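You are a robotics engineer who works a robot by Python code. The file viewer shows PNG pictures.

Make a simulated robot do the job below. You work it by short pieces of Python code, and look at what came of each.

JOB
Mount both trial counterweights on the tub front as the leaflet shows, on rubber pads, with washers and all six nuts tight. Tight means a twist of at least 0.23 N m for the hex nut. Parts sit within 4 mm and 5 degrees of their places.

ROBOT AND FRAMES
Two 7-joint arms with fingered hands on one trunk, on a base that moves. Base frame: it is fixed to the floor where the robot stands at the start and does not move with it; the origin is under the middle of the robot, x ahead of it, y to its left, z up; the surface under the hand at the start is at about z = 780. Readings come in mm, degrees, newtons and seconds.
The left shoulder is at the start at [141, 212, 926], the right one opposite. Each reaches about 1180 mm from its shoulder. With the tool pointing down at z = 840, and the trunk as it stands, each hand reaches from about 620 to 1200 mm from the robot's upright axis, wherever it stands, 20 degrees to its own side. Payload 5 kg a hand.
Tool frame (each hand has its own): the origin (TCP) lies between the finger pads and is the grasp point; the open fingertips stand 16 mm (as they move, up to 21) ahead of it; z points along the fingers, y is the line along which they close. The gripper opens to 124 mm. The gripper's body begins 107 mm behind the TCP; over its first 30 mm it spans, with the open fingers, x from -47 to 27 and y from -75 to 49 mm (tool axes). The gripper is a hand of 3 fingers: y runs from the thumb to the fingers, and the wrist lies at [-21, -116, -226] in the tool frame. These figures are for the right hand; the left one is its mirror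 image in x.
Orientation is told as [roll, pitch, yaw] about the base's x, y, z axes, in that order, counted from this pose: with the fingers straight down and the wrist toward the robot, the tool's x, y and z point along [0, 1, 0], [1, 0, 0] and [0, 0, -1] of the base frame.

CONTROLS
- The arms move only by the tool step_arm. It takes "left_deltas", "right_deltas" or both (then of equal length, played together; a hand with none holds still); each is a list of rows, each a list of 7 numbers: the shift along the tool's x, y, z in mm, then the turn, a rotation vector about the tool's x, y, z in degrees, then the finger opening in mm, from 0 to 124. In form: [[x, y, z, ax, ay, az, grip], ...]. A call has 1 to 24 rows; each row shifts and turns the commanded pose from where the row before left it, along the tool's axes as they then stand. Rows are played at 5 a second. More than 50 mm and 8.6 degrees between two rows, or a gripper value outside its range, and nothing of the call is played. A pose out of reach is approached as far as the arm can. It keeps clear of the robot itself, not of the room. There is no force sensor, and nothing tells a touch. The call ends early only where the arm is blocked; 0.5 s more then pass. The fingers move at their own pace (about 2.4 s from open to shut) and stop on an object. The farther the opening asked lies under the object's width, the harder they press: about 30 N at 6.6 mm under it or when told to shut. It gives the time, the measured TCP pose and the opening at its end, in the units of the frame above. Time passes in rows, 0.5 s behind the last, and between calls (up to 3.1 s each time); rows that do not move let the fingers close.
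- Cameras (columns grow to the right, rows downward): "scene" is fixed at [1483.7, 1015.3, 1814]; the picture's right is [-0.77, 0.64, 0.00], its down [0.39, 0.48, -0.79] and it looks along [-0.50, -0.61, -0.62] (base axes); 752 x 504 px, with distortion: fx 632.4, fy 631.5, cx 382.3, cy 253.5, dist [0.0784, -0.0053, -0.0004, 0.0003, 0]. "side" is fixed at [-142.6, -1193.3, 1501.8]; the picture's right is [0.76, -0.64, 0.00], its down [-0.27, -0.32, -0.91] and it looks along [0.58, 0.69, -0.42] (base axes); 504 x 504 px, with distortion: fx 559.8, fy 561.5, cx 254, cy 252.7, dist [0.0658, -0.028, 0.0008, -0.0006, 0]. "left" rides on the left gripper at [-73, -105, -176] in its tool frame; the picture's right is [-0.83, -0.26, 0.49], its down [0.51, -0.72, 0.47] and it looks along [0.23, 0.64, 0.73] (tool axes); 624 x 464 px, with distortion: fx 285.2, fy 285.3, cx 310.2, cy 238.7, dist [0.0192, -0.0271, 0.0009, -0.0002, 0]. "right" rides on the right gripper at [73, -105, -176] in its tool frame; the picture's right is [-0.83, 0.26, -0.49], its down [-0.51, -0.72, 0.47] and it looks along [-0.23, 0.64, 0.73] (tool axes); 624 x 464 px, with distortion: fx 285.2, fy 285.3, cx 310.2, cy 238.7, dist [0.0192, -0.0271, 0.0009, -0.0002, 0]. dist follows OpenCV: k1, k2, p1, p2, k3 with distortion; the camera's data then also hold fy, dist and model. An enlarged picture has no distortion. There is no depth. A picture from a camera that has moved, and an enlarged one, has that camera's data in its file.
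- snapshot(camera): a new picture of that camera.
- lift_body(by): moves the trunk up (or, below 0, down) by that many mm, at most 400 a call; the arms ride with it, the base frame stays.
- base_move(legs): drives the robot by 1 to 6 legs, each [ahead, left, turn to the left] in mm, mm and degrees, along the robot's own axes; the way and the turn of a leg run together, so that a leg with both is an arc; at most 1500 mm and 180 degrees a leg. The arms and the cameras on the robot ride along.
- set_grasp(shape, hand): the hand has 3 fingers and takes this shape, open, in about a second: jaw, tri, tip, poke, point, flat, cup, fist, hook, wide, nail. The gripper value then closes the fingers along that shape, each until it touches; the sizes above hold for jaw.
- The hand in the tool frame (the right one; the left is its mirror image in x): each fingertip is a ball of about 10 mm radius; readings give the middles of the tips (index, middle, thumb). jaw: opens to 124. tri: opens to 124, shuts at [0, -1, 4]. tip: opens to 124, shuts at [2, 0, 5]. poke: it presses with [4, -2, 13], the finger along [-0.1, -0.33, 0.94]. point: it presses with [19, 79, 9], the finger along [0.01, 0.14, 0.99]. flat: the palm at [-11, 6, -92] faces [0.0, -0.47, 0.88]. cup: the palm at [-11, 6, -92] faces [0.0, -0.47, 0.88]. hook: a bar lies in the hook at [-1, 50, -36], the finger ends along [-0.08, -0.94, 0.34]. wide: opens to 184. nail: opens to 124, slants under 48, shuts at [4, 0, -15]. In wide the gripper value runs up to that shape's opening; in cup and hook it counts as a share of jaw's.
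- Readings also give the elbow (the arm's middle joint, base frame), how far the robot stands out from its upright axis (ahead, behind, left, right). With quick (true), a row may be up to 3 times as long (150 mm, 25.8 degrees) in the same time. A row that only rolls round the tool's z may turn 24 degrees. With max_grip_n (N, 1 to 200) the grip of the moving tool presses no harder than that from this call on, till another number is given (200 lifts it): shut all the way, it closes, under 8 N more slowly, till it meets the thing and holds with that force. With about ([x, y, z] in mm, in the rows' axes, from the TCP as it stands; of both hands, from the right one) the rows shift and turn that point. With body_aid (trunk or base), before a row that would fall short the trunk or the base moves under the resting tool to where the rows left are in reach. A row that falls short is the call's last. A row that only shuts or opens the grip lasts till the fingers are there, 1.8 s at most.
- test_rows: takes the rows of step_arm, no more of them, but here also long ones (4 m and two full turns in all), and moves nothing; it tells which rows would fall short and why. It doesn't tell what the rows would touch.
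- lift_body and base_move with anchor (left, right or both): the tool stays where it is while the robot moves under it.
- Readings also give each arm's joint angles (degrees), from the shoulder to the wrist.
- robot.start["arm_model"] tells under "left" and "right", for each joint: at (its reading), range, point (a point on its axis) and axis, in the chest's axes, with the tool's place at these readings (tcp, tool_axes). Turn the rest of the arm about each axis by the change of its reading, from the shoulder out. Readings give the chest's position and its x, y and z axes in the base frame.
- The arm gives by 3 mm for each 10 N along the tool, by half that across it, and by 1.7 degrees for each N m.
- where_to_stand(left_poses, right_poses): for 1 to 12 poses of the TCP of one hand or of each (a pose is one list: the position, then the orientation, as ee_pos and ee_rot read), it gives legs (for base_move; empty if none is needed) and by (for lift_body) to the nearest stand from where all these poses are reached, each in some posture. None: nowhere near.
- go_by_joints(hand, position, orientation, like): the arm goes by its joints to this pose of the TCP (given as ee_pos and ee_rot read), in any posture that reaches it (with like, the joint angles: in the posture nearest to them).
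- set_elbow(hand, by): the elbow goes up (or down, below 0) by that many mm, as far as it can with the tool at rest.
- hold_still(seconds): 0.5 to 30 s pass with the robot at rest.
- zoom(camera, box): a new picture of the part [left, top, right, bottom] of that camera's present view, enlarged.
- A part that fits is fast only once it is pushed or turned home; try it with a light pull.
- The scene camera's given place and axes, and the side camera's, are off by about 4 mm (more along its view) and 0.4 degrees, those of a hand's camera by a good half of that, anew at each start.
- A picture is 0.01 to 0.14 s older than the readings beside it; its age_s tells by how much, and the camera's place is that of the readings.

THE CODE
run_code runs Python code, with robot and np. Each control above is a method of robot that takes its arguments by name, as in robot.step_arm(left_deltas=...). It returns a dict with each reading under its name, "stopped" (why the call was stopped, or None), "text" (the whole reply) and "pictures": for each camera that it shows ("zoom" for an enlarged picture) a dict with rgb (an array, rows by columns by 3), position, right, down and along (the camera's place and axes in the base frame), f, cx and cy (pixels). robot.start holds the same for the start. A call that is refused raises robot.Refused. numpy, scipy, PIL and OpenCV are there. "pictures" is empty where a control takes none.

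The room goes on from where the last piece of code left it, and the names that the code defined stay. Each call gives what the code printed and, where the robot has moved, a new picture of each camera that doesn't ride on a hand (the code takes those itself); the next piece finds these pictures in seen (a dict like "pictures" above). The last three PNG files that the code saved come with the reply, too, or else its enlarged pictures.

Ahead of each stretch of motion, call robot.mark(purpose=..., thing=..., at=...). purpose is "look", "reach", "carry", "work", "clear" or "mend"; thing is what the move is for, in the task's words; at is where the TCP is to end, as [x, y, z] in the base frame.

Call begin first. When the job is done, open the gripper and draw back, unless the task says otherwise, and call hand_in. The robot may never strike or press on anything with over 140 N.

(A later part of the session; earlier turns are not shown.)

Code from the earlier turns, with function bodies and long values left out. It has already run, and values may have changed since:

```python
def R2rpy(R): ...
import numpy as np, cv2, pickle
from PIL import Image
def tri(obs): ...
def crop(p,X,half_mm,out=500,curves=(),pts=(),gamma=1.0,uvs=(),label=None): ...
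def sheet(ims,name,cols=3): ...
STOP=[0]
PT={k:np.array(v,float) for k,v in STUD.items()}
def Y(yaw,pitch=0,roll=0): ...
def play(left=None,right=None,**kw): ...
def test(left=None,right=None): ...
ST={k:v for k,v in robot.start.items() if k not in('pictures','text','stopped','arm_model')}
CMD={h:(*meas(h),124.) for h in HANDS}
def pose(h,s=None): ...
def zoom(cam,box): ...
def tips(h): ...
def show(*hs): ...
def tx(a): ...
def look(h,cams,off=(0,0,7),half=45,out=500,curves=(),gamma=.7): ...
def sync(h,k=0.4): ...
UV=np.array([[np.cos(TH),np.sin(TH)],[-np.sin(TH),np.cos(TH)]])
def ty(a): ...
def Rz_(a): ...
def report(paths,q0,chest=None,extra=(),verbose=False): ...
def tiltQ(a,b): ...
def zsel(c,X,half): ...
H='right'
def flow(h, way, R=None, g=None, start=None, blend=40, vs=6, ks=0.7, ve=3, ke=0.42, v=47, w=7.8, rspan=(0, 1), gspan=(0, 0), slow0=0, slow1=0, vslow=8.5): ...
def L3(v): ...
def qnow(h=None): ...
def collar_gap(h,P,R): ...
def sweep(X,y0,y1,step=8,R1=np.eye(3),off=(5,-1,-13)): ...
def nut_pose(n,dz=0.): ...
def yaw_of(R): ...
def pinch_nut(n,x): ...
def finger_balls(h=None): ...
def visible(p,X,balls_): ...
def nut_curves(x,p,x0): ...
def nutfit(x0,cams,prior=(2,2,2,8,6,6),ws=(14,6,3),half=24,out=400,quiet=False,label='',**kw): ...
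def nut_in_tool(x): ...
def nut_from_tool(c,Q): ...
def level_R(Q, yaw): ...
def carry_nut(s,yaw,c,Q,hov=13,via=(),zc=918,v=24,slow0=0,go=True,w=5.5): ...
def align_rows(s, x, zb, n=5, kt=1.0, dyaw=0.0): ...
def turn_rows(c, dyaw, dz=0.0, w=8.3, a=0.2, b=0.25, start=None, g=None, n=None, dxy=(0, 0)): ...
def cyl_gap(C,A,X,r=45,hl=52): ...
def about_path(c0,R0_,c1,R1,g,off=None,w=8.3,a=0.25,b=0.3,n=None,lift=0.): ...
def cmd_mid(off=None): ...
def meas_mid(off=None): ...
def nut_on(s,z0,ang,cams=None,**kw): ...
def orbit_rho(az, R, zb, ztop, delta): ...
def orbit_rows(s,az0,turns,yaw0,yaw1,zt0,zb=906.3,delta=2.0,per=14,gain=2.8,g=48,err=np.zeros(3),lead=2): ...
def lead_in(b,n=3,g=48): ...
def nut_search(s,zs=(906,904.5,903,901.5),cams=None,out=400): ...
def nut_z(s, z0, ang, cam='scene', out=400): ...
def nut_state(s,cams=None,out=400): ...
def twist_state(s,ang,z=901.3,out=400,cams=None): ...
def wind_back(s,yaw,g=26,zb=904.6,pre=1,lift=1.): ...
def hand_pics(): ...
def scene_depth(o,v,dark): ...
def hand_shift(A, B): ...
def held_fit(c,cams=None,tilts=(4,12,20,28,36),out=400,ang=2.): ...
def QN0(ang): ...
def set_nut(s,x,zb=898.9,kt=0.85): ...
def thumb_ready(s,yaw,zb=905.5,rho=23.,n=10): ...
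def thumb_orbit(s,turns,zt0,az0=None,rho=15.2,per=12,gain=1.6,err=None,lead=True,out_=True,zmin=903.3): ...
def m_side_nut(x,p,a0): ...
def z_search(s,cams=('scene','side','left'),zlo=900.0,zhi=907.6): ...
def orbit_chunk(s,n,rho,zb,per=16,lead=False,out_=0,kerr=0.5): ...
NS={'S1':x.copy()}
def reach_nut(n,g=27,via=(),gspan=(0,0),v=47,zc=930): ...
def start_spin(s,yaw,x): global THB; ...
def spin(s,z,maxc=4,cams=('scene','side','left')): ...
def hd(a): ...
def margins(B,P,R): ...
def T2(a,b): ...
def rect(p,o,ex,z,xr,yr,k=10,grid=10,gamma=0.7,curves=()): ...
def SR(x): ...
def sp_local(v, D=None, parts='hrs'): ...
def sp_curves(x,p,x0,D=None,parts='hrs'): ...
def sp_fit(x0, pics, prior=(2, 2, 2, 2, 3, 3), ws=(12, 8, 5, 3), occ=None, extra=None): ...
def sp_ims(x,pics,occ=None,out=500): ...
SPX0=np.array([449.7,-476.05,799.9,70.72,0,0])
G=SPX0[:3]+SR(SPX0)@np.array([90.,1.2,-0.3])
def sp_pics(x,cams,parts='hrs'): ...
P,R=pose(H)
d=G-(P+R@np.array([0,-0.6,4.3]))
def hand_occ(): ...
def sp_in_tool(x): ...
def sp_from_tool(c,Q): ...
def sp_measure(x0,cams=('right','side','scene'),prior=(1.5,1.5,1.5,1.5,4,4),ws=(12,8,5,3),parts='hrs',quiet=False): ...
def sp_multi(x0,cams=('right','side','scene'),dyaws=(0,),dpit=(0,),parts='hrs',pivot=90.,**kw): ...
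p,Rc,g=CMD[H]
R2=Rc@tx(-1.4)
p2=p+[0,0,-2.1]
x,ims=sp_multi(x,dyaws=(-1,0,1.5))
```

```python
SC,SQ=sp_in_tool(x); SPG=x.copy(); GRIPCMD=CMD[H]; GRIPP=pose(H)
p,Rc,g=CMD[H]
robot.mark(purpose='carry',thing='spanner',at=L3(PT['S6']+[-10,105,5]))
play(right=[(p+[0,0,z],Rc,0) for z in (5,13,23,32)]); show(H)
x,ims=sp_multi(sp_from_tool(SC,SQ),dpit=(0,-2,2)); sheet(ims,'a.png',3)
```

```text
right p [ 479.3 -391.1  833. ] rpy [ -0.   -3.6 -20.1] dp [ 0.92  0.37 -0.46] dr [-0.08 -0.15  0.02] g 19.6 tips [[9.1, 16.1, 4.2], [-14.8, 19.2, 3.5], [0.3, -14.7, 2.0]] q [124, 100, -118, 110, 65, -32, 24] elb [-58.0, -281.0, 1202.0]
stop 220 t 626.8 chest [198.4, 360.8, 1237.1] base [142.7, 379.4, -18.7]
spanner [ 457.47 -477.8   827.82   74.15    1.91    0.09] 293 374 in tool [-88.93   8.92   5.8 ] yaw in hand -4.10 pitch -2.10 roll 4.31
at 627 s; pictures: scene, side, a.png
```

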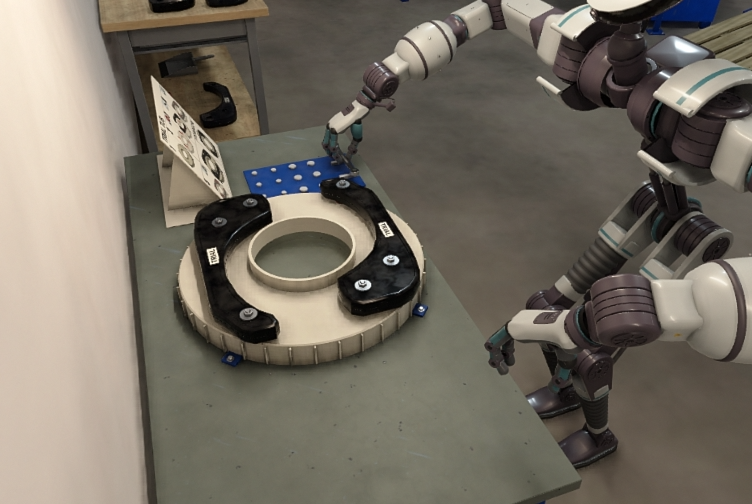

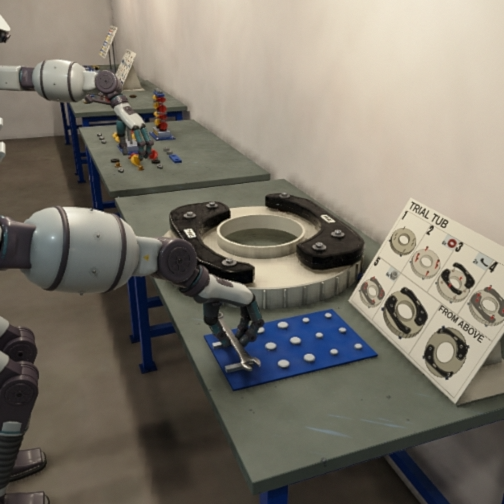

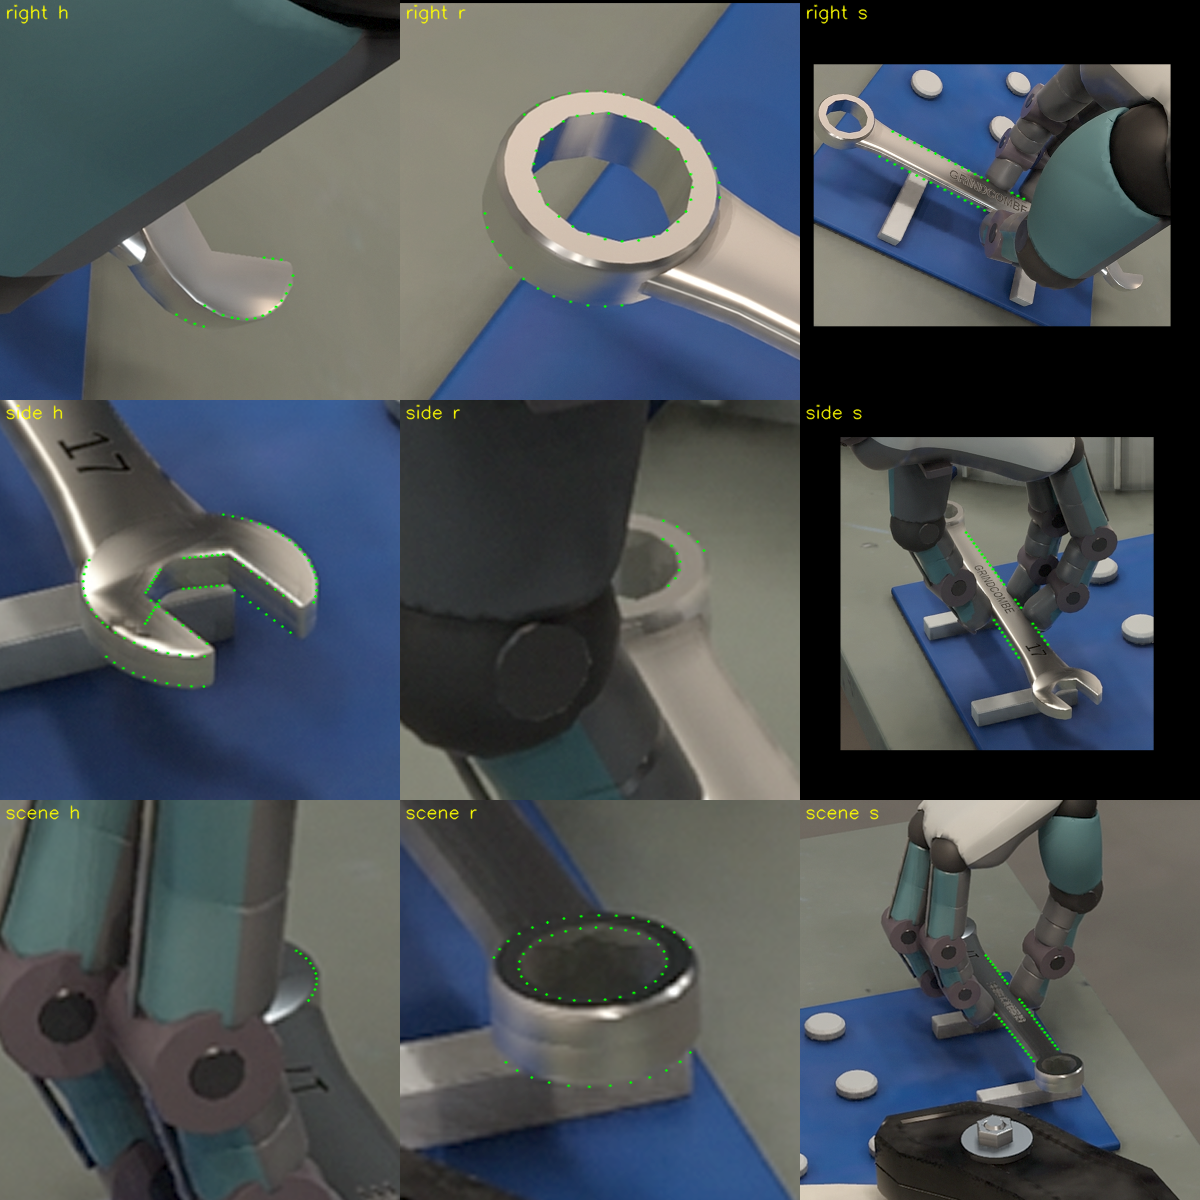

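```python
SC,SQ=sp_in_tool(x)
MO=15.3; CN=hd(MO)*-3.0+hd(MO+90)*0.12
def sp_pose(s,mu,back=0.,zc=898.6,tilt=5.5,lat=0.):
    Rs=Rz_(mu)@ty(-tilt)@Rz_(-MO); O=np.r_[NS[s][:2],zc]+back*hd(mu)+lat*hd(mu+90)-Rs@CN; Rh=Rs@SQ.T
    return O-Rh@SC,Rh
def sp_rel(s,x):
    # jaw against the nut: mouth heading, nut centre along/across the mouth (from its seat), height at the nut's seat, tilt, roll
    R=SR(x); m=R@hd(MO); n=R@hd(MO+90); c=np.array(x[:3])+R@CN; mu=np.degrees(np.arctan2(m[1],m[0])); d=c-NS[s][:3]
    return dict(mu=round(mu,2),back=round(d@hd(mu),2),lat=round(d@hd(mu+90),2),z=round(c[2],2),tilt=round(np.degrees(np.arcsin(m[2])),2),roll=round(np.degrees(np.arcsin(n[2])),2))
for s,mus in dict(S6=(117,57),S4=(104,44),S5=(122,62),S1=(145.5,85.5),S2=(108.7,),S3=(129.5,)).items():
    for mu in mus:
        PR=[sp_pose(s,mu,20)]+[sp_pose(s,mu-d) for d in (0,15,30,45)]
        B=np.r_[np.array(ST['robot x, y, heading'][:2])@UV.T,ST['robot x, y, heading'][2]]
        q,e,m,j=margins(B,np.array([a for a,b in PR]),np.array([b for a,b in PR])); print(s,mu,'yaw %.0f'%yaw_of(PR[1][1]),PR[1][0].round(),m.round(),j,e.round(1),q[1].round())
x6,ims=nut_on('S6',901.1,27,cams=['scene','side',H]); sheet(ims,'a.png')
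```

```text
S6 117 yaw 7 [610. -99. 910.] [14. 16. 15. 15. 17.] [4 4 4 4 4] [0. 0. 0. 0. 0.] [ 120.   82. -107.  128.   65.  -41.   31.]
S6 57 yaw -53 [ 699. -125.  910.] [22. 21. 26. 22. 17.] [4 4 4 6 6] [0. 0. 0. 0. 0.] [ 125.   61. -113.  123.   44.  -79.  106.]
S4 104 yaw -6 [743. 240. 910.] [18. 18. 22. 23. 17.] [4 4 4 6 6] [0. 0. 0. 0. 0.] [ 114.   33. -100.  126.   40.  -76.   90.]
S4 44 yaw -66 [823. 196. 910.] [13. 12.  9.  6.  2.] [6 6 6 6 6] [0. 0. 0. 0. 0.] [ 120.   17. -105.  105.   59. -103.  137.]
S5 122 yaw 12 [818. 263. 910.] [30. 31. 34. 38. 31.] [4 4 4 6 6] [0. 0. 0. 0. 0.] [111.  30. -95. 113.  48. -61.  64.]
S5 62 yaw -48 [908. 245. 910.] [24. 24. 19. 14. 11.] [6 6 6 6 6] [0. 0. 0. 0. 0.] [ 119.   12. -103.   94.   52.  -91.  117.]
S1 145.5 yaw 36 [1026.  165.  910.] [44. 42. 41. 37. 33.] [2 2 2 2 2] [0. 0. 0. 0. 0.] [109.  19. -88.  66.  93. -48. -11.]
S1 85.5 yaw -24 [1116.  184.  910.] [25. 27. 20.  8. 11.] [2 2 2 2 2] [ 0.   0.   0.   0.  45.6] [114.   4. -98.  55.  56. -60.  70.]
S2 108.7 yaw -1 [ 967. -149.  910.] [46. 46. 45. 43. 41.] [3 3 3 3 3] [0. 0. 0. 0. 0.] [ 117.   42. -101.   74.   83.  -40.   20.]
S3 129.5 yaw 20 [ 832. -185.  910.] [46. 47. 43. 42. 41.] [3 3 3 3 3] [0. 0. 0. 0. 0.] [ 117.   57. -100.   86.  104.  -41.  -16.]
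nut [ 631.98 -187.92  901.13   29.55    0.09   -0.57] in tool [243.2   77.74 -63.52] ang-yaw -10.4 153 212
at 627 s; pictures: a.png
```

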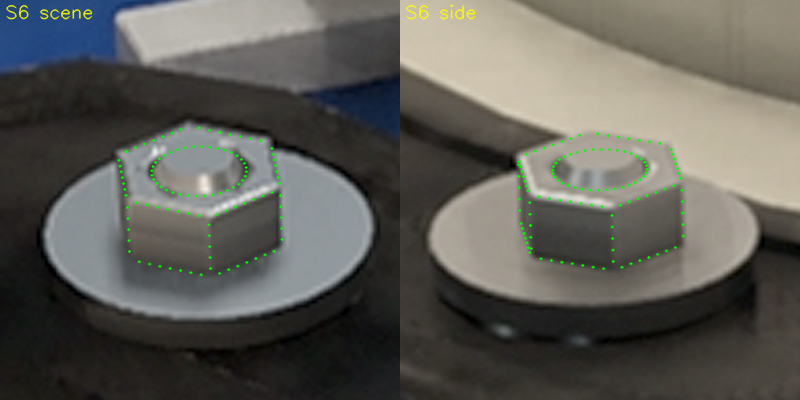

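```python
NS['S6']=np.array([632.05,-188.0,901.1,29.,0,0])
def sp_go(s,mu,hov=6.,back=21.,zc=932.,via=(),pre=(),go=True,v=44,rspan=(0.1,0.85),blend0=45):
    t,R=sp_pose(s,mu,back); t=t+[0,0,hov]; p=CMD[H][0]; st=pre[-1] if len(pre) else CMD[H]; p=st[0]
    a=list(pre)+flow(H,[[p[0],p[1],zc],*via,[t[0],t[1],zc+3],t],R,0,start=st,blend=[blend0]+[70]*len(via)+[16],rspan=rspan,vs=7,ks=0.55,ve=4,ke=0.42,v=v,w=7)
    hz=np.array([(q[0]+q[1]@(SC+SQ@u)) for q in a for u in ([-10,0,-3.1],)]); print('go',len(a),report({H:a},{H:qnow()})); tt=test(right=a)
    low=[(round(float(np.hypot(*(h[:2]-PT[k][:2])))),round(float(h[2]),1),k) for h in hz for k in NS if np.hypot(*(h[:2]-PT[k][:2]))<45]; print(low)
    if 'every row' not in tt: print(tt); return None
    if not go: return a
    robot.mark(purpose='carry',thing='spanner',at=L3(sp_pose(s,mu)[0])); play(right=a); show(H); return a
a=sp_go('S6',59.,hov=8,zc=936,go=False); print(np.round([q[0] for q in a]).tolist())
```

```text
go 17  | right margin 16 (j4) room 173 dq 13.1 err 0.0 end [124, 60, -110, 124, 44, -80, 105]
[(31, 924.0, 'S6'), (9, 924.1, 'S6'), (9, 922.4, 'S6'), (14, 914.5, 'S6'), (15, 907.6, 'S6'), (15, 902.9, 'S6')]
[[478.0, -391.0, 842.0], [478.0, -391.0, 856.0], [478.0, -391.0, 881.0], [482.0, -387.0, 917.0], [503.0, -360.0, 936.0], [529.0, -328.0, 937.0], [555.0, -295.0, 937.0], [581.0, -263.0, 937.0], [607.0, -230.0, 938.0], [633.0, -198.0, 938.0], [658.0, -165.0, 938.0], [679.0, -139.0, 939.0], [693.0, -121.0, 939.0], [703.0, -110.0, 937.0], [707.0, -105.0, 929.0], [707.0, -104.0, 922.0], [707.0, -104.0, 918.0]]
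at 627 s; pictures: scene, side
```

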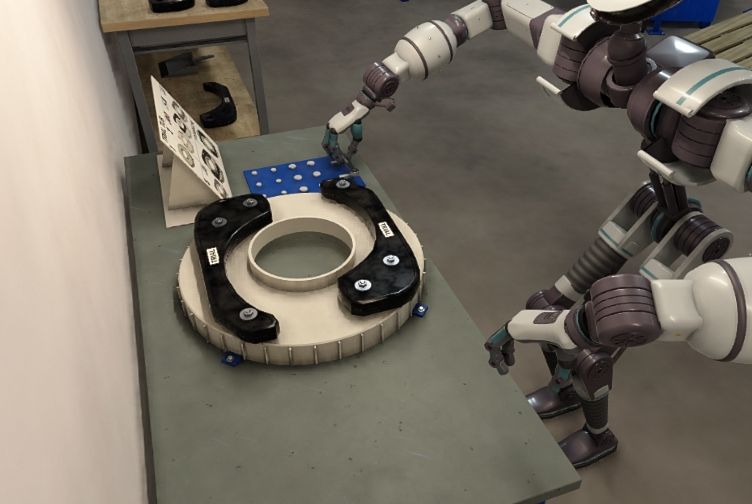

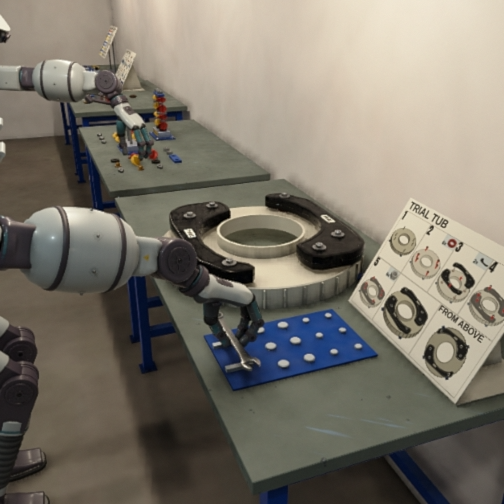

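```python
a=sp_go('S6',59.,hov=8,zc=936)
x,ims=sp_multi(sp_from_tool(SC,SQ),dpit=(0,-2,-4)); print(sp_rel('S6',x)); sheet(ims,'a.png',3)
```

```text
go 17  | right margin 16 (j4) room 173 dq 13.1 err 0.0 end [124, 60, -110, 124, 44, -80, 105]
[(31, 924.0, 'S6'), (9, 924.1, 'S6'), (9, 922.4, 'S6'), (14, 914.5, 'S6'), (15, 907.6, 'S6'), (15, 902.9, 'S6')]
right p [ 708.3 -104.6  918.1] rpy [  3.3  -2.5 -50.6] dp [ 1.3  -0.4   0.51] dr [-0.07  0.05  0.15] g 0.0 tips [[8.0, 6.0, 5.5], [-15.4, 5.1, 2.9], [-1.3, -4.7, 2.1]] q [126, 59, -113, 123, 44, -79, 106] elb [280.0, -304.0, 1258.0]
stop 221 t 630.7 chest [197.2, 359.4, 1240.5] base [142.7, 379.4, -18.7]
spanner [ 644.96 -168.14  909.22   42.03    2.07   -4.04] 115 197 in tool [-89.65   8.41   4.05] yaw in hand -2.44 pitch -1.19 roll 1.51
{'mu': np.float64(57.41), 'back': np.float64(20.69), 'lat': np.float64(-0.06), 'z': np.float64(909.01), 'tilt': np.float64(3.92), 'roll': np.float64(-2.28)}
at 631 s; pictures: scene, side, a.png
```

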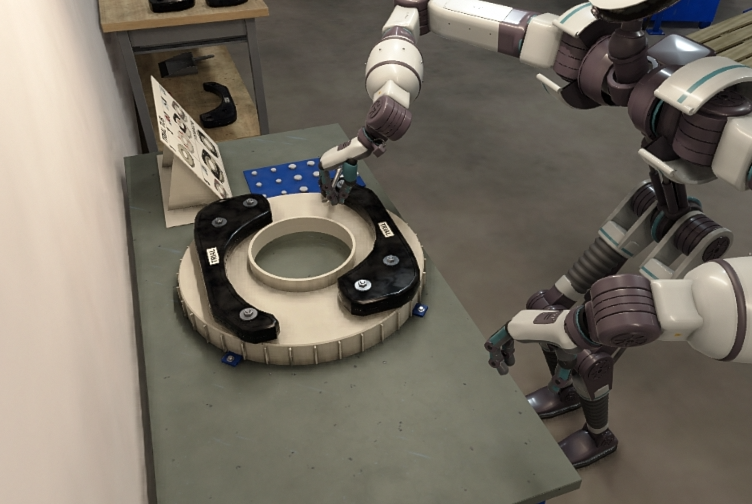

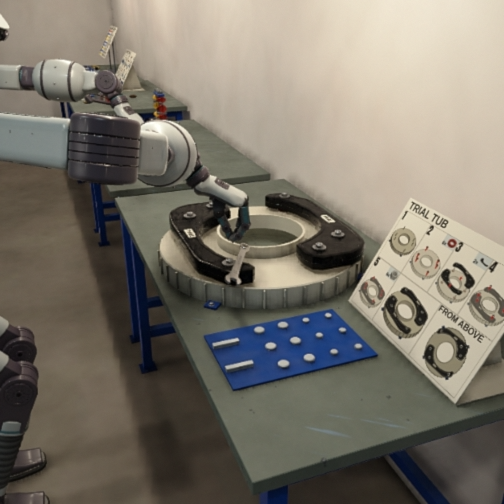

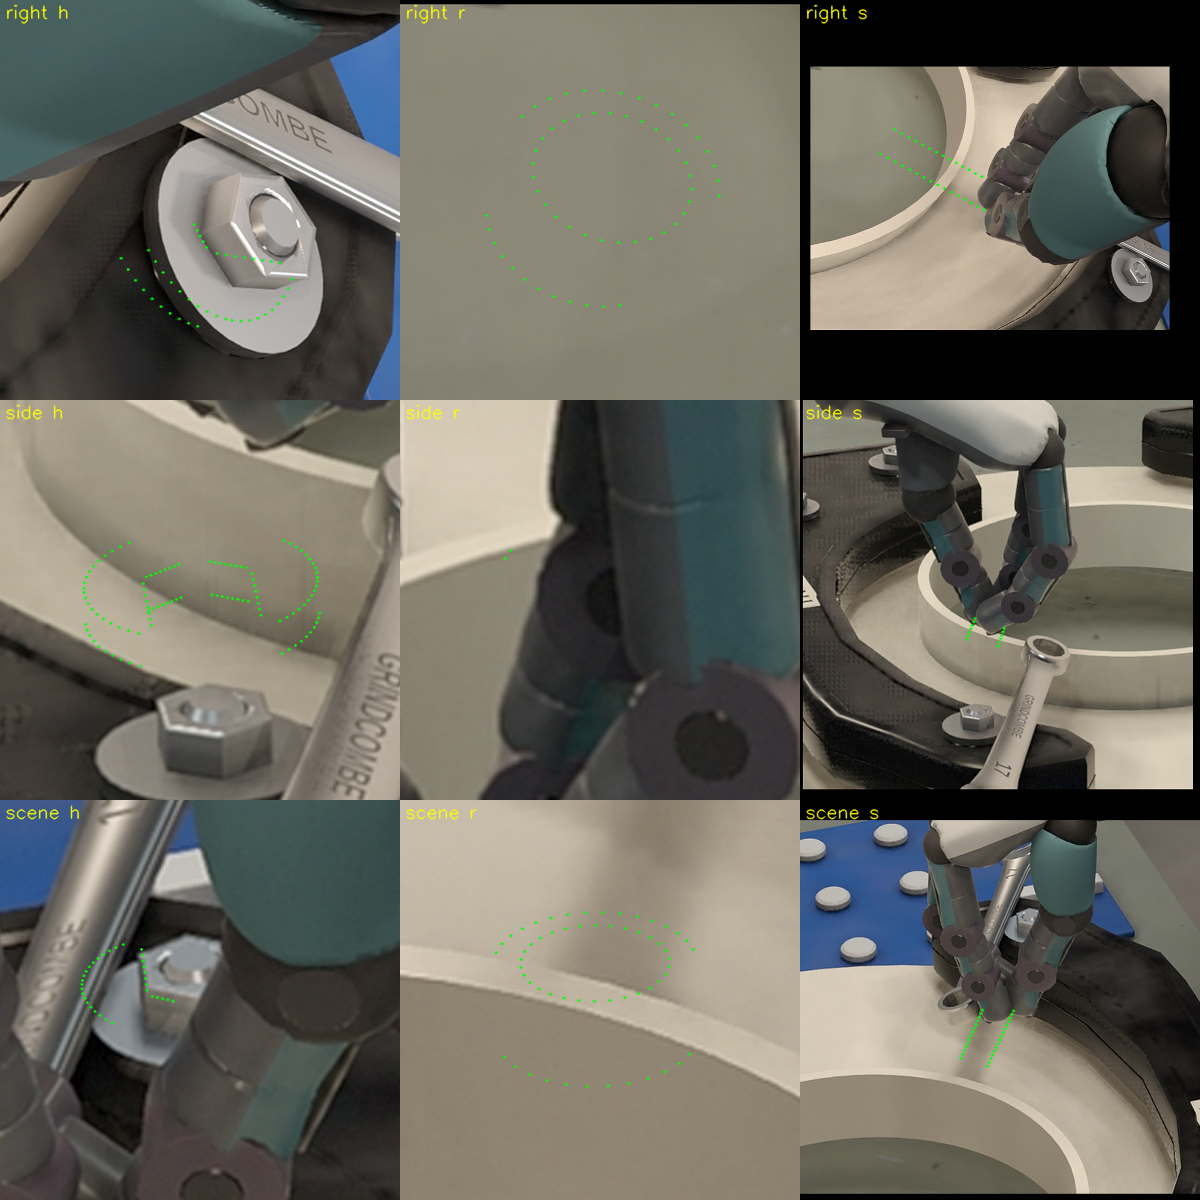

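```python
pa=zoom('side',[196,222,280,306]); pb=zoom('scene',[290,150,400,223]); pcam=zoom(H,[330,270,590,464])
for n,p,sz in (('a',pa,(1008,1008)),('b',pb,(1128,750)),('c',pcam,(1248,928))): Image.fromarray(np.asarray(p['rgb']).astype(np.uint8)).resize(sz,Image.BICUBIC).save(n+'.png')
```

```text
at 633 s; pictures: a.png, b.png, c.png
```

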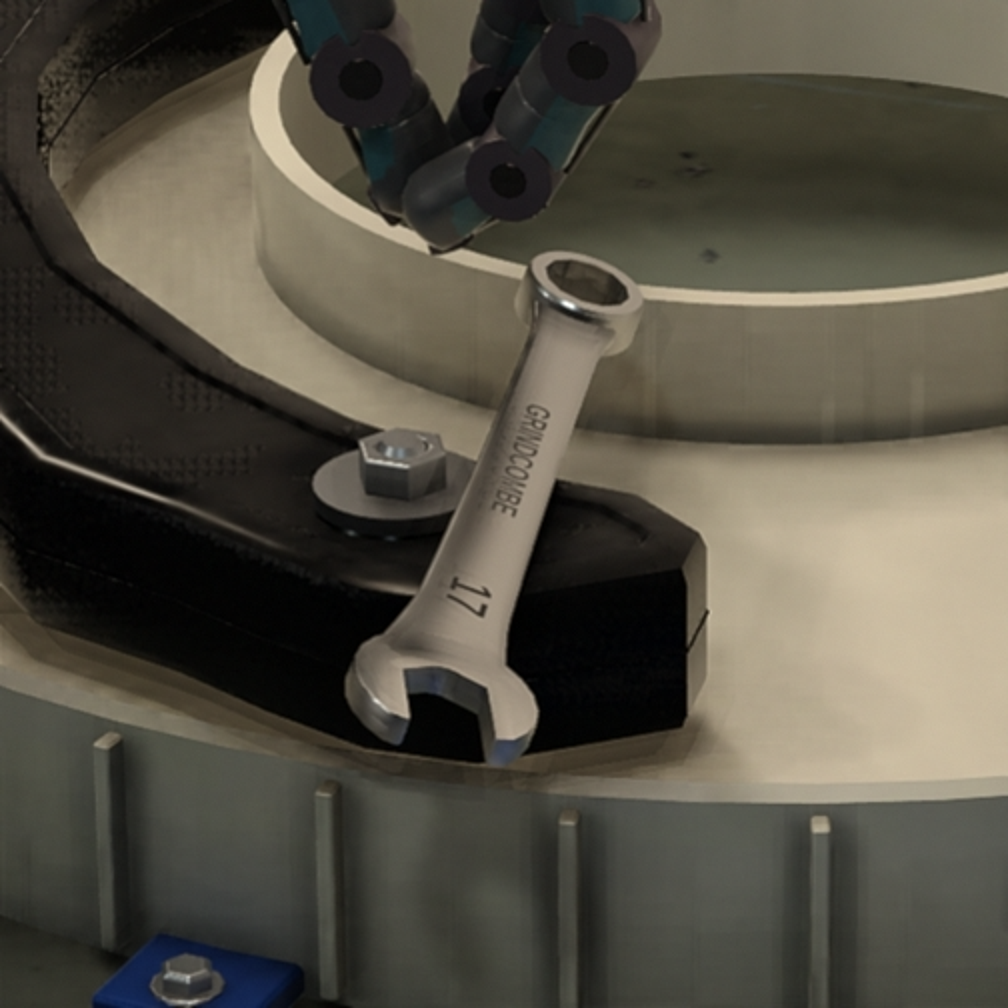

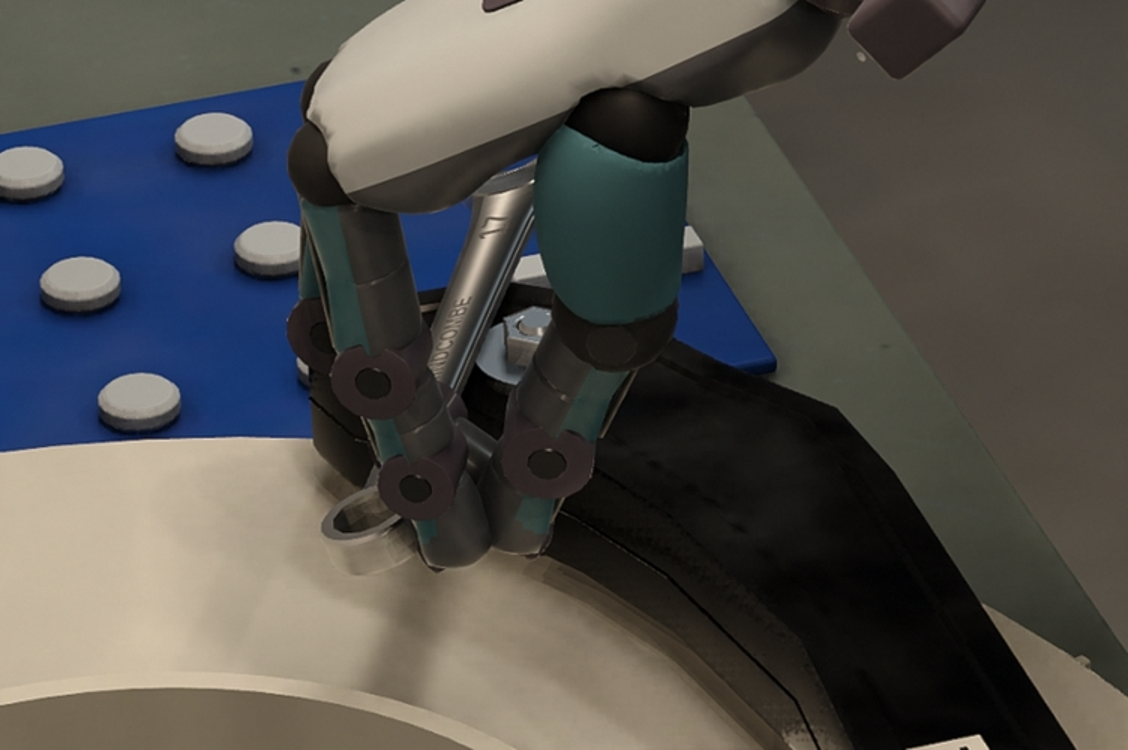

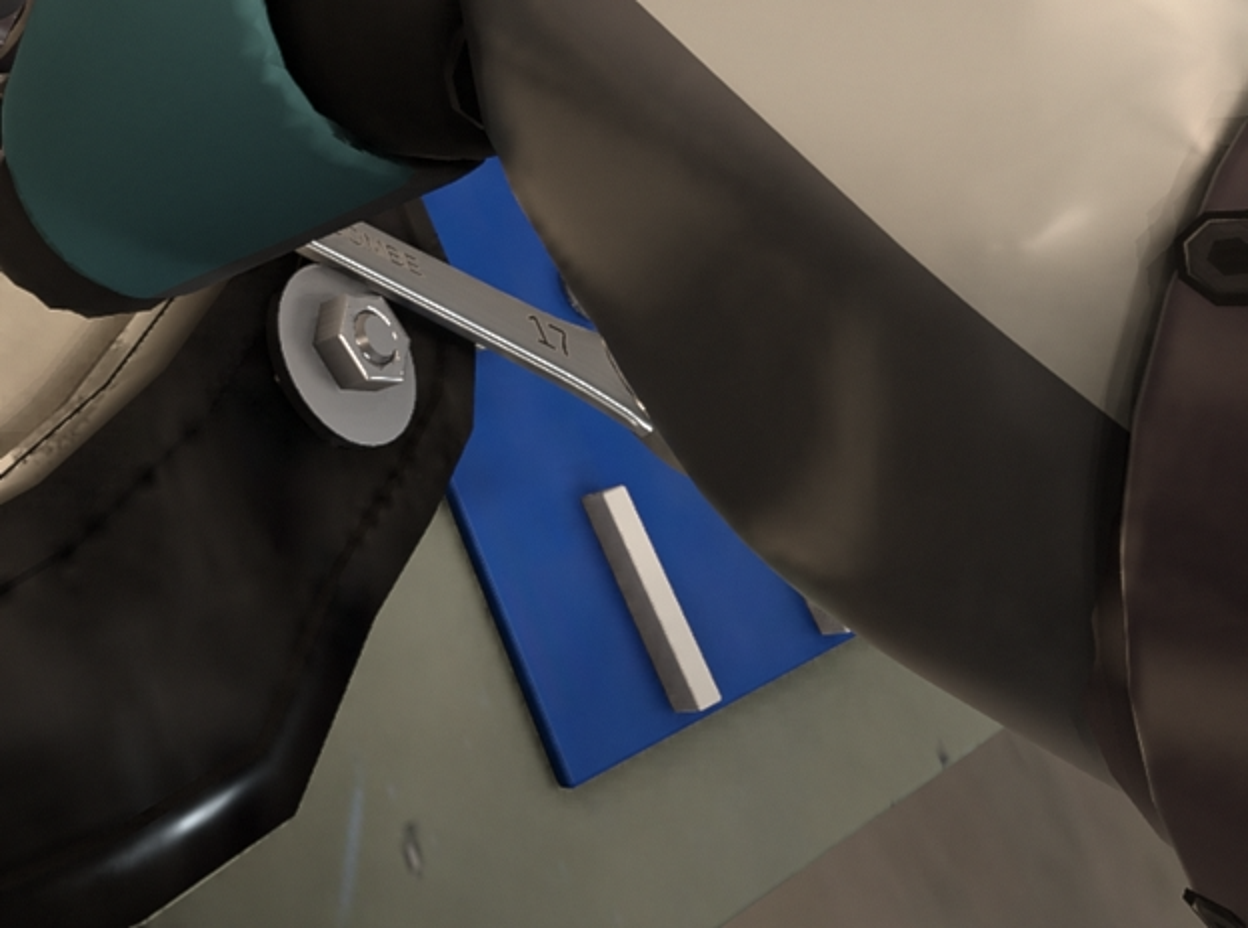

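```python
ring,e=tri([(pa,np.array([586,282])/2),(pb,np.array([368,512])/1.5)]); t17,e2=tri([(pa,np.array([467,598])/2),(pb,np.array([493,227])/1.5),(pcam,np.array([550,333])/2)]); print(ring,e,t17,e2)
u=ring-t17; th=np.degrees(np.arctan2(u[1],u[0])); u/=np.linalg.norm(u); print(th)
best=None; pics=[(pa,'h'),(pa,'r'),(pa,'s'),(pb,'r'),(pb,'s'),(pcam,'s')]; occ=hand_occ()
for roll in (8,14,20):
    tv=roll*hd(th)[:2]; R0=tiltQ(*tv)@Rz_(th); x0=np.r_[ring-R0@[187.7,-0.7,5.4],th,tv]
    x,i,n=sp_fit(x0,pics,(3,3,3,3,6,6),(16,10,6,3),occ); print(x,i,n)
    if best is None or i>best[1]: best=(x,i)
x=best[0]; SPL=x.copy(); R=SR(x); print('axes',R.T); sheet(sp_ims(x,pics,occ,500),'a.png',3)
print('S6 in spanner frame',(NS['S6'][:3]-x[:3])@R)
for k in (0,40,60,80,100,120,140,188): print(k,(x[:3]+R[:,0]*k).round(1),np.hypot(*((x[:3]+R[:,0]*k)[:2]-[860.5,-46])).round(1))
x6,im=nut_on('S6',901.1,29,cams=['side',H])
```

```text
[ 717.02 -145.39  899.64] [0.04 0.04] [ 605.65 -243.35  895.61] [0.47 0.24 0.35]
41.331277342210306
[ 577.25 -269.97  892.39   42.5    14.3    12.21] 252 286
[ 577.25 -269.97  892.41   42.5    14.29   12.22] 255 286
[ 577.25 -269.97  892.41   42.49   14.31   12.23] 254 286
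axes [[ 0.74  0.67  0.01]
 [-0.64  0.7   0.32]
 [ 0.21 -0.25  0.95]]
S6 in spanner frame [95.83 24.8  -0.38]
0 [ 577.2 -270.   892.4] 361.1
40 [ 606.8 -243.   892.9] 321.2
60 [ 621.6 -229.5  893.1] 301.3
80 [ 636.3 -216.   893.3] 281.4
100 [ 651.1 -202.6  893.5] 261.5
120 [ 665.9 -189.1  893.7] 241.6
140 [ 680.6 -175.6  894. ] 221.7
188 [ 716.1 -143.2  894.5] 174.1
nut [ 632.1  -188.33  901.18   26.84   -0.03   -3.04] in tool [-112.84   15.48   11.08] ang-yaw 17.3 109 165
at 635 s; pictures: a.png
```

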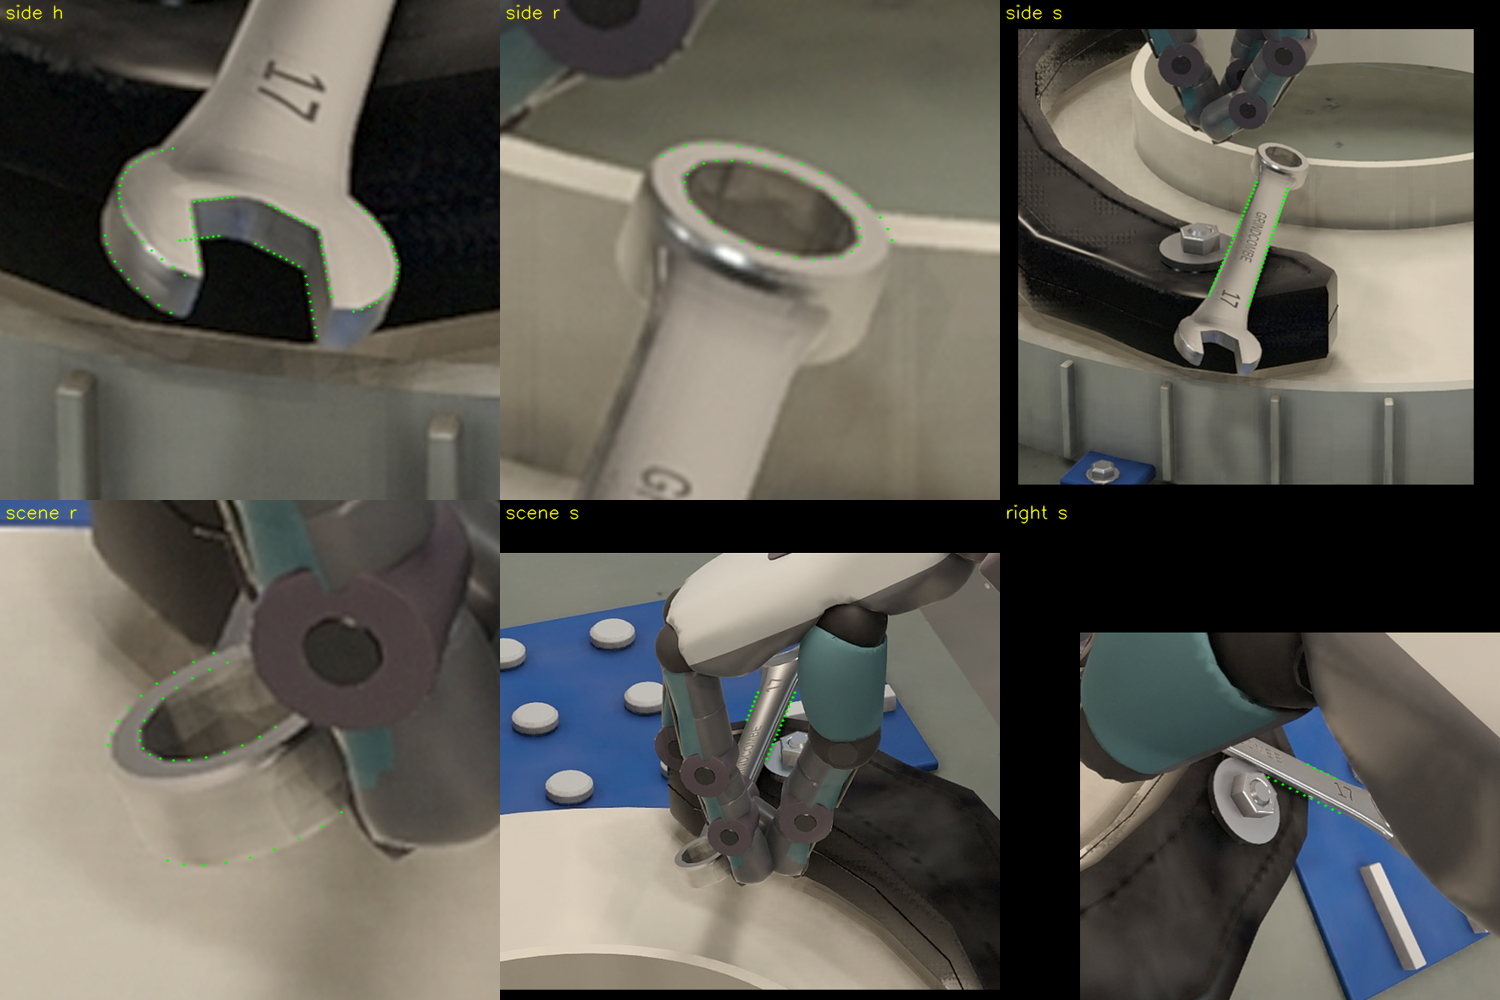

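```python
STOP[0]+=0
pa2=zoom('side',[196,222,280,306]); pb2=zoom('scene',[290,150,400,223]); pc2=zoom(H,[330,270,590,464])
x,i,n=sp_fit(SPL,[(pa2,'h'),(pa2,'r'),(pa2,'s'),(pb2,'r'),(pb2,'s'),(pc2,'s')],(3,3,3,3,6,6),(10,6,3),hand_occ()); print(x,i,n,x-SPL)
ex=hd(x[3]); A=[rect(p,x[:3],ex,889.1,(-30,270),(-75,75),k=5,gamma=0.45) for p in (zoom('side',[186,205,296,315]),)]
big_=zoom(H,[150,150,590,464]); A.append(rect(big_,x[:3],ex,889.1,(-30,270),(-75,75),k=5,gamma=0.45))
Image.fromarray(np.vstack(A)).save('a.png')
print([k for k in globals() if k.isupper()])
```

```text
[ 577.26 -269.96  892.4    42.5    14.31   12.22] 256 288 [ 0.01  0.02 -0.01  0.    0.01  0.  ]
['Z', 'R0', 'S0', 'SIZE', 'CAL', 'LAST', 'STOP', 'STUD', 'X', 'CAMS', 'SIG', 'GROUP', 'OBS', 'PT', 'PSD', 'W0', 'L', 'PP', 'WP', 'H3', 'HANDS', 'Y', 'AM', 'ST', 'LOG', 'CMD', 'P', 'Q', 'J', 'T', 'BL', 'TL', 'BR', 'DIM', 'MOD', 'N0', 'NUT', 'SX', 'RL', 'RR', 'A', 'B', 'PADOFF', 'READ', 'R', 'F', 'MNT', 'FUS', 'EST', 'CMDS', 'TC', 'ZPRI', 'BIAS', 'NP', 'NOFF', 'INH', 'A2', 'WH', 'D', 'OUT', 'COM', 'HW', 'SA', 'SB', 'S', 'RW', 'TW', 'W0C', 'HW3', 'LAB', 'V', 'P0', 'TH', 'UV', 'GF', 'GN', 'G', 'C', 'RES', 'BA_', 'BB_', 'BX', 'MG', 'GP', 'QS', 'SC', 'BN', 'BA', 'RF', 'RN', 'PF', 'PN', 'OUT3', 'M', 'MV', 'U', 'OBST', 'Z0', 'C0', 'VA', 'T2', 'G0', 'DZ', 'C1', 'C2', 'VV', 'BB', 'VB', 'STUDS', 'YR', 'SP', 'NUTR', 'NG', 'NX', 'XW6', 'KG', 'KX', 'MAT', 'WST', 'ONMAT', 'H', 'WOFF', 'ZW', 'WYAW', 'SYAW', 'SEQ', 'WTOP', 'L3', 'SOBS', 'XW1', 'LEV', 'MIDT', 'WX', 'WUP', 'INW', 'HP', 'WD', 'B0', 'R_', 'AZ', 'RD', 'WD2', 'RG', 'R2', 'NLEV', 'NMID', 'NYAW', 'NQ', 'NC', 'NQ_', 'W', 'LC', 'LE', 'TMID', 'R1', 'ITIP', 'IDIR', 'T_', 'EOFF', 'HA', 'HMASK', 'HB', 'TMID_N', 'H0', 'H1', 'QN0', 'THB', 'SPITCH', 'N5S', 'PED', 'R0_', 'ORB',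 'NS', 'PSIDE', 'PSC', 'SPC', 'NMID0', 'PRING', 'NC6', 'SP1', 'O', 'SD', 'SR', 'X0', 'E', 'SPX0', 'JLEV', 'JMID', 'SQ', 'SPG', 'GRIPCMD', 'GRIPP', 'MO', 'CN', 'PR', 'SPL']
at 639 s; pictures: a.png
```

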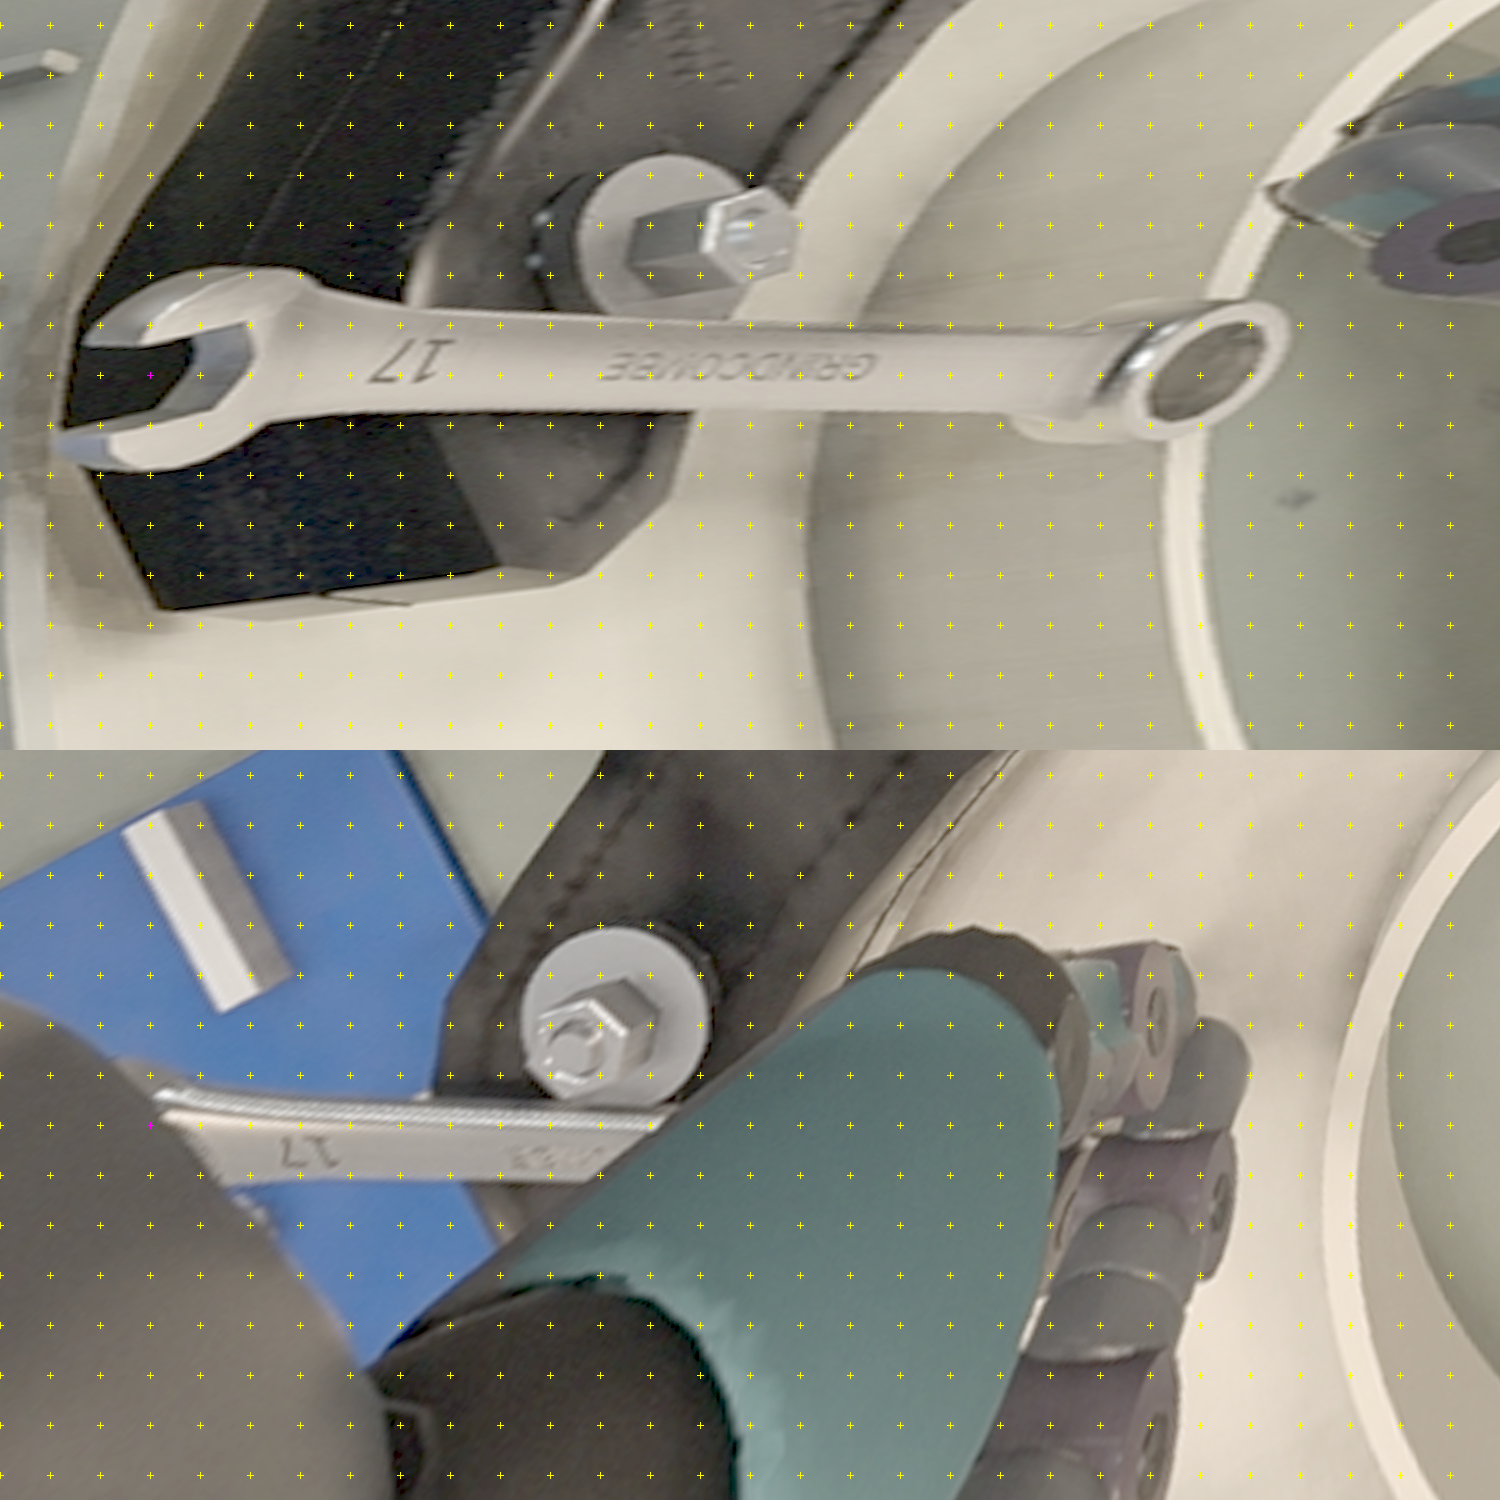

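```python
Q0=np.diag([1.,-1,-1])@Rz_(3.5)@tx(0); Q0=tx(3.5)@Q0
def qinfo(Q): return np.round([np.degrees(np.arctan2(Q[1,0],Q[0,0])),np.degrees(np.arcsin(Q[2,0])),np.degrees(np.arctan2(Q[1,2],-Q[2,2]))],2)
print(qinfo(Q0),qinfo(SQ))
def grip_pose(x,xt,depth=6.):
    Rs=SR(x); Rh=Rs@Q0.T; G=np.array(x[:3])+Rs@np.array([xt,1.91-1.77*(xt-42)/123,0]); return G-Rh@np.array([0,0.3,3.4-depth]),Rh
t1,R1=grip_pose(SPL,151.); print(t1,R2rpy(R1))
p,Rc,g=CMD[H]
a=flow(H,[p+[-2,-6,10],t1-R1[:,2]*34,t1],R1,30,blend=[8,18],vs=5,ve=3.5,ke=0.45,v=22,w=5,rspan=(0,0.7)); print(len(a),report({H:a},{H:qnow()}),test(right=a))
# end pose of the drawn spanner
e1=hd(SPL[3]); e2=hd(SPL[3]+90); O2=np.r_[(SPL[:3]+53*e1-14*e2)[:2],0.]; th2=SPL[3]-6.
ring2=O2+187.7*hd(th2); print('ring r',np.hypot(*(ring2[:2]-[860.5,-46])))
sl=np.degrees(np.arctan2(892.1-882.5,187.7-50)); O2[2]=892.1+50*np.tan(np.radians(sl)); X2=np.r_[O2,th2,(sl*hd(th2+90))[:2]]; print(X2,(O2+SR(X2)@[187.7,0,-5.5]))
t2,R2=grip_pose(X2,151.); print(t2,R2rpy(R2))
for nm,(t,R) in dict(a=(t1,R1),b=(t2,R2),c=grip_pose(X2,88.)).items():
    for k,T in dict(i=(8,26,4.5),m=(-16,26,4.5),t=(0,-27,3)).items():
        X=t+R@np.array(T); print(nm,k,'frame',np.round([(X-SPL[:3])@e1,(X-SPL[:3])@e2,X[2]],1),'r',np.hypot(*(X[:2]-[860.5,-46])).round(1))
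```

```text
[-3.49 -0.21  3.5 ] [-4.1  -2.1   4.31]
[ 687.92 -167.2   891.77] [176.79   3.47  80.33]
9  | right margin 20 (j4) room 177 dq 6.1 err 0.0 end [127, 62, -112, 111, 66, -73, 86] every row is in reach
right fingertips at the last pose, as now bent (base frame): [[698.0, -165.0, 885.0], [679.0, -179.0, 887.0], [684.0, -163.0, 890.0]]
ring r 120.70632840935077
[ 625.78 -244.49  895.59   36.5    -2.37    3.21] [ 776.   -133.35  877.05]
[ 746.45 -154.62  882.48] [164.35  18.51  72.59]
a i frame [157.5 -23.3 880.5] r 202.7
a m frame [133.5 -21.9 880.7] r 226.7
a t frame [152.7  27.8 896. ] r 214.4
b i frame [206.  -56.4 879.1] r 157.1
b m frame [182.4 -52.5 880.8] r 179.7
b t frame [206.8  -2.8 877.7] r 155.1
c i frame [143.6 -48.9 883.5] r 217.7
c m frame [120.  -45.  885.2] r 240.9
c t frame [144.4   4.7 882.1] r 218.0
at 640 s; pictures: scene, side
```

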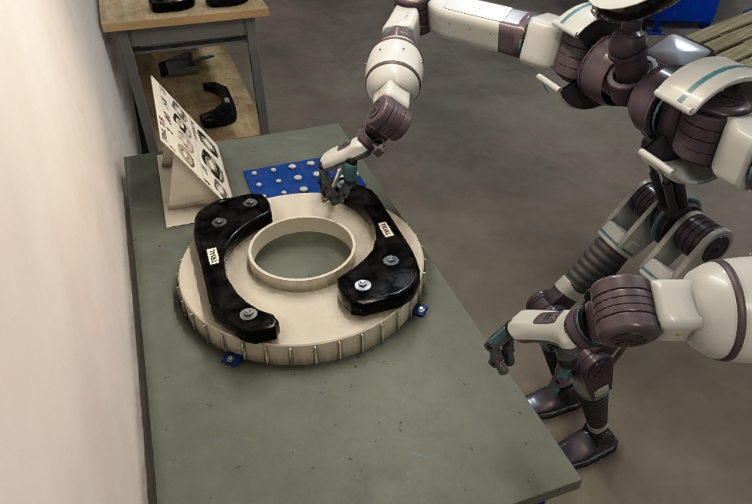

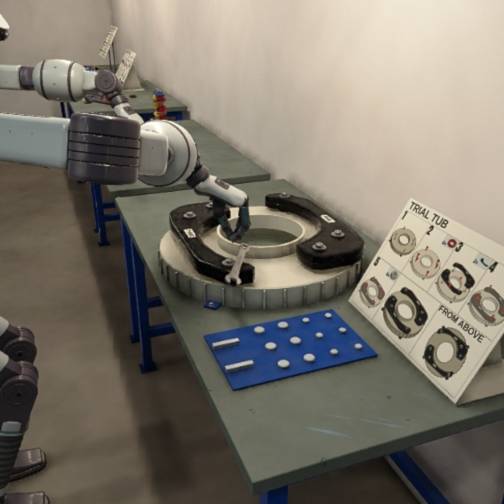

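```python
import types,dis
R0=np.array([[0,1,0],[1,0,0],[0,0,-1.]])
def gnames(co):
    s={i.argval for i in dis.get_instructions(co) if i.opname=='LOAD_GLOBAL'}
    for c in co.co_consts:
        if isinstance(c,types.CodeType): s|=gnames(c)
    return s
def deps(f,seen=None):
    seen=set() if seen is None else seen
    for n in gnames(f.__code__):
        if n in seen or n not in globals(): continue
        seen.add(n); v=globals()[n]
        if isinstance(v,types.FunctionType) and v.__globals__ is globals(): deps(v,seen)
    return seen
S_=set()
for f in (report,play,test,flow,show,sp_multi,sp_go,nut_on,z_search,hand_pics,hand_shift,sync,turn_rows,margins,look): deps(f,S_)
print(sorted(n for n in S_ if not callable(globals()[n]) and not isinstance(globals()[n],types.ModuleType)))
print(R2rpy(R1),R2rpy(R2),Y(0),R2rpy(pose(H)[1]),ST['right_ee_rot'],pose(H)[0],ST['right_ee_pos'])
```

```text
['AM', 'CAL', 'CMD', 'CMDS', 'CN', 'EST', 'FUS', 'H', 'HANDS', 'HMASK', 'LAST', 'LOG', 'MNT', 'MO', 'NQ', 'NS', 'NUTR', 'PT', 'R0', 'SC', 'SD', 'SIZE', 'SQ', 'ST', 'STOP', 'SX', 'TC', 'TMID', 'UV', 'mid', 'robot']
[ -0.51  15.3  -51.06] [ -3.99  -3.73 -56.75] [[ 0.  1.  0.]
 [ 1.  0.  0.]
 [ 0.  0. -1.]] [  3.31  -2.48 -50.56] [3.3, -2.5, -50.5] [ 708.3  -104.64  918.06] [707.9, -104.5, 917.6]
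at 640 s; pictures: none, as the robot has not moved
```

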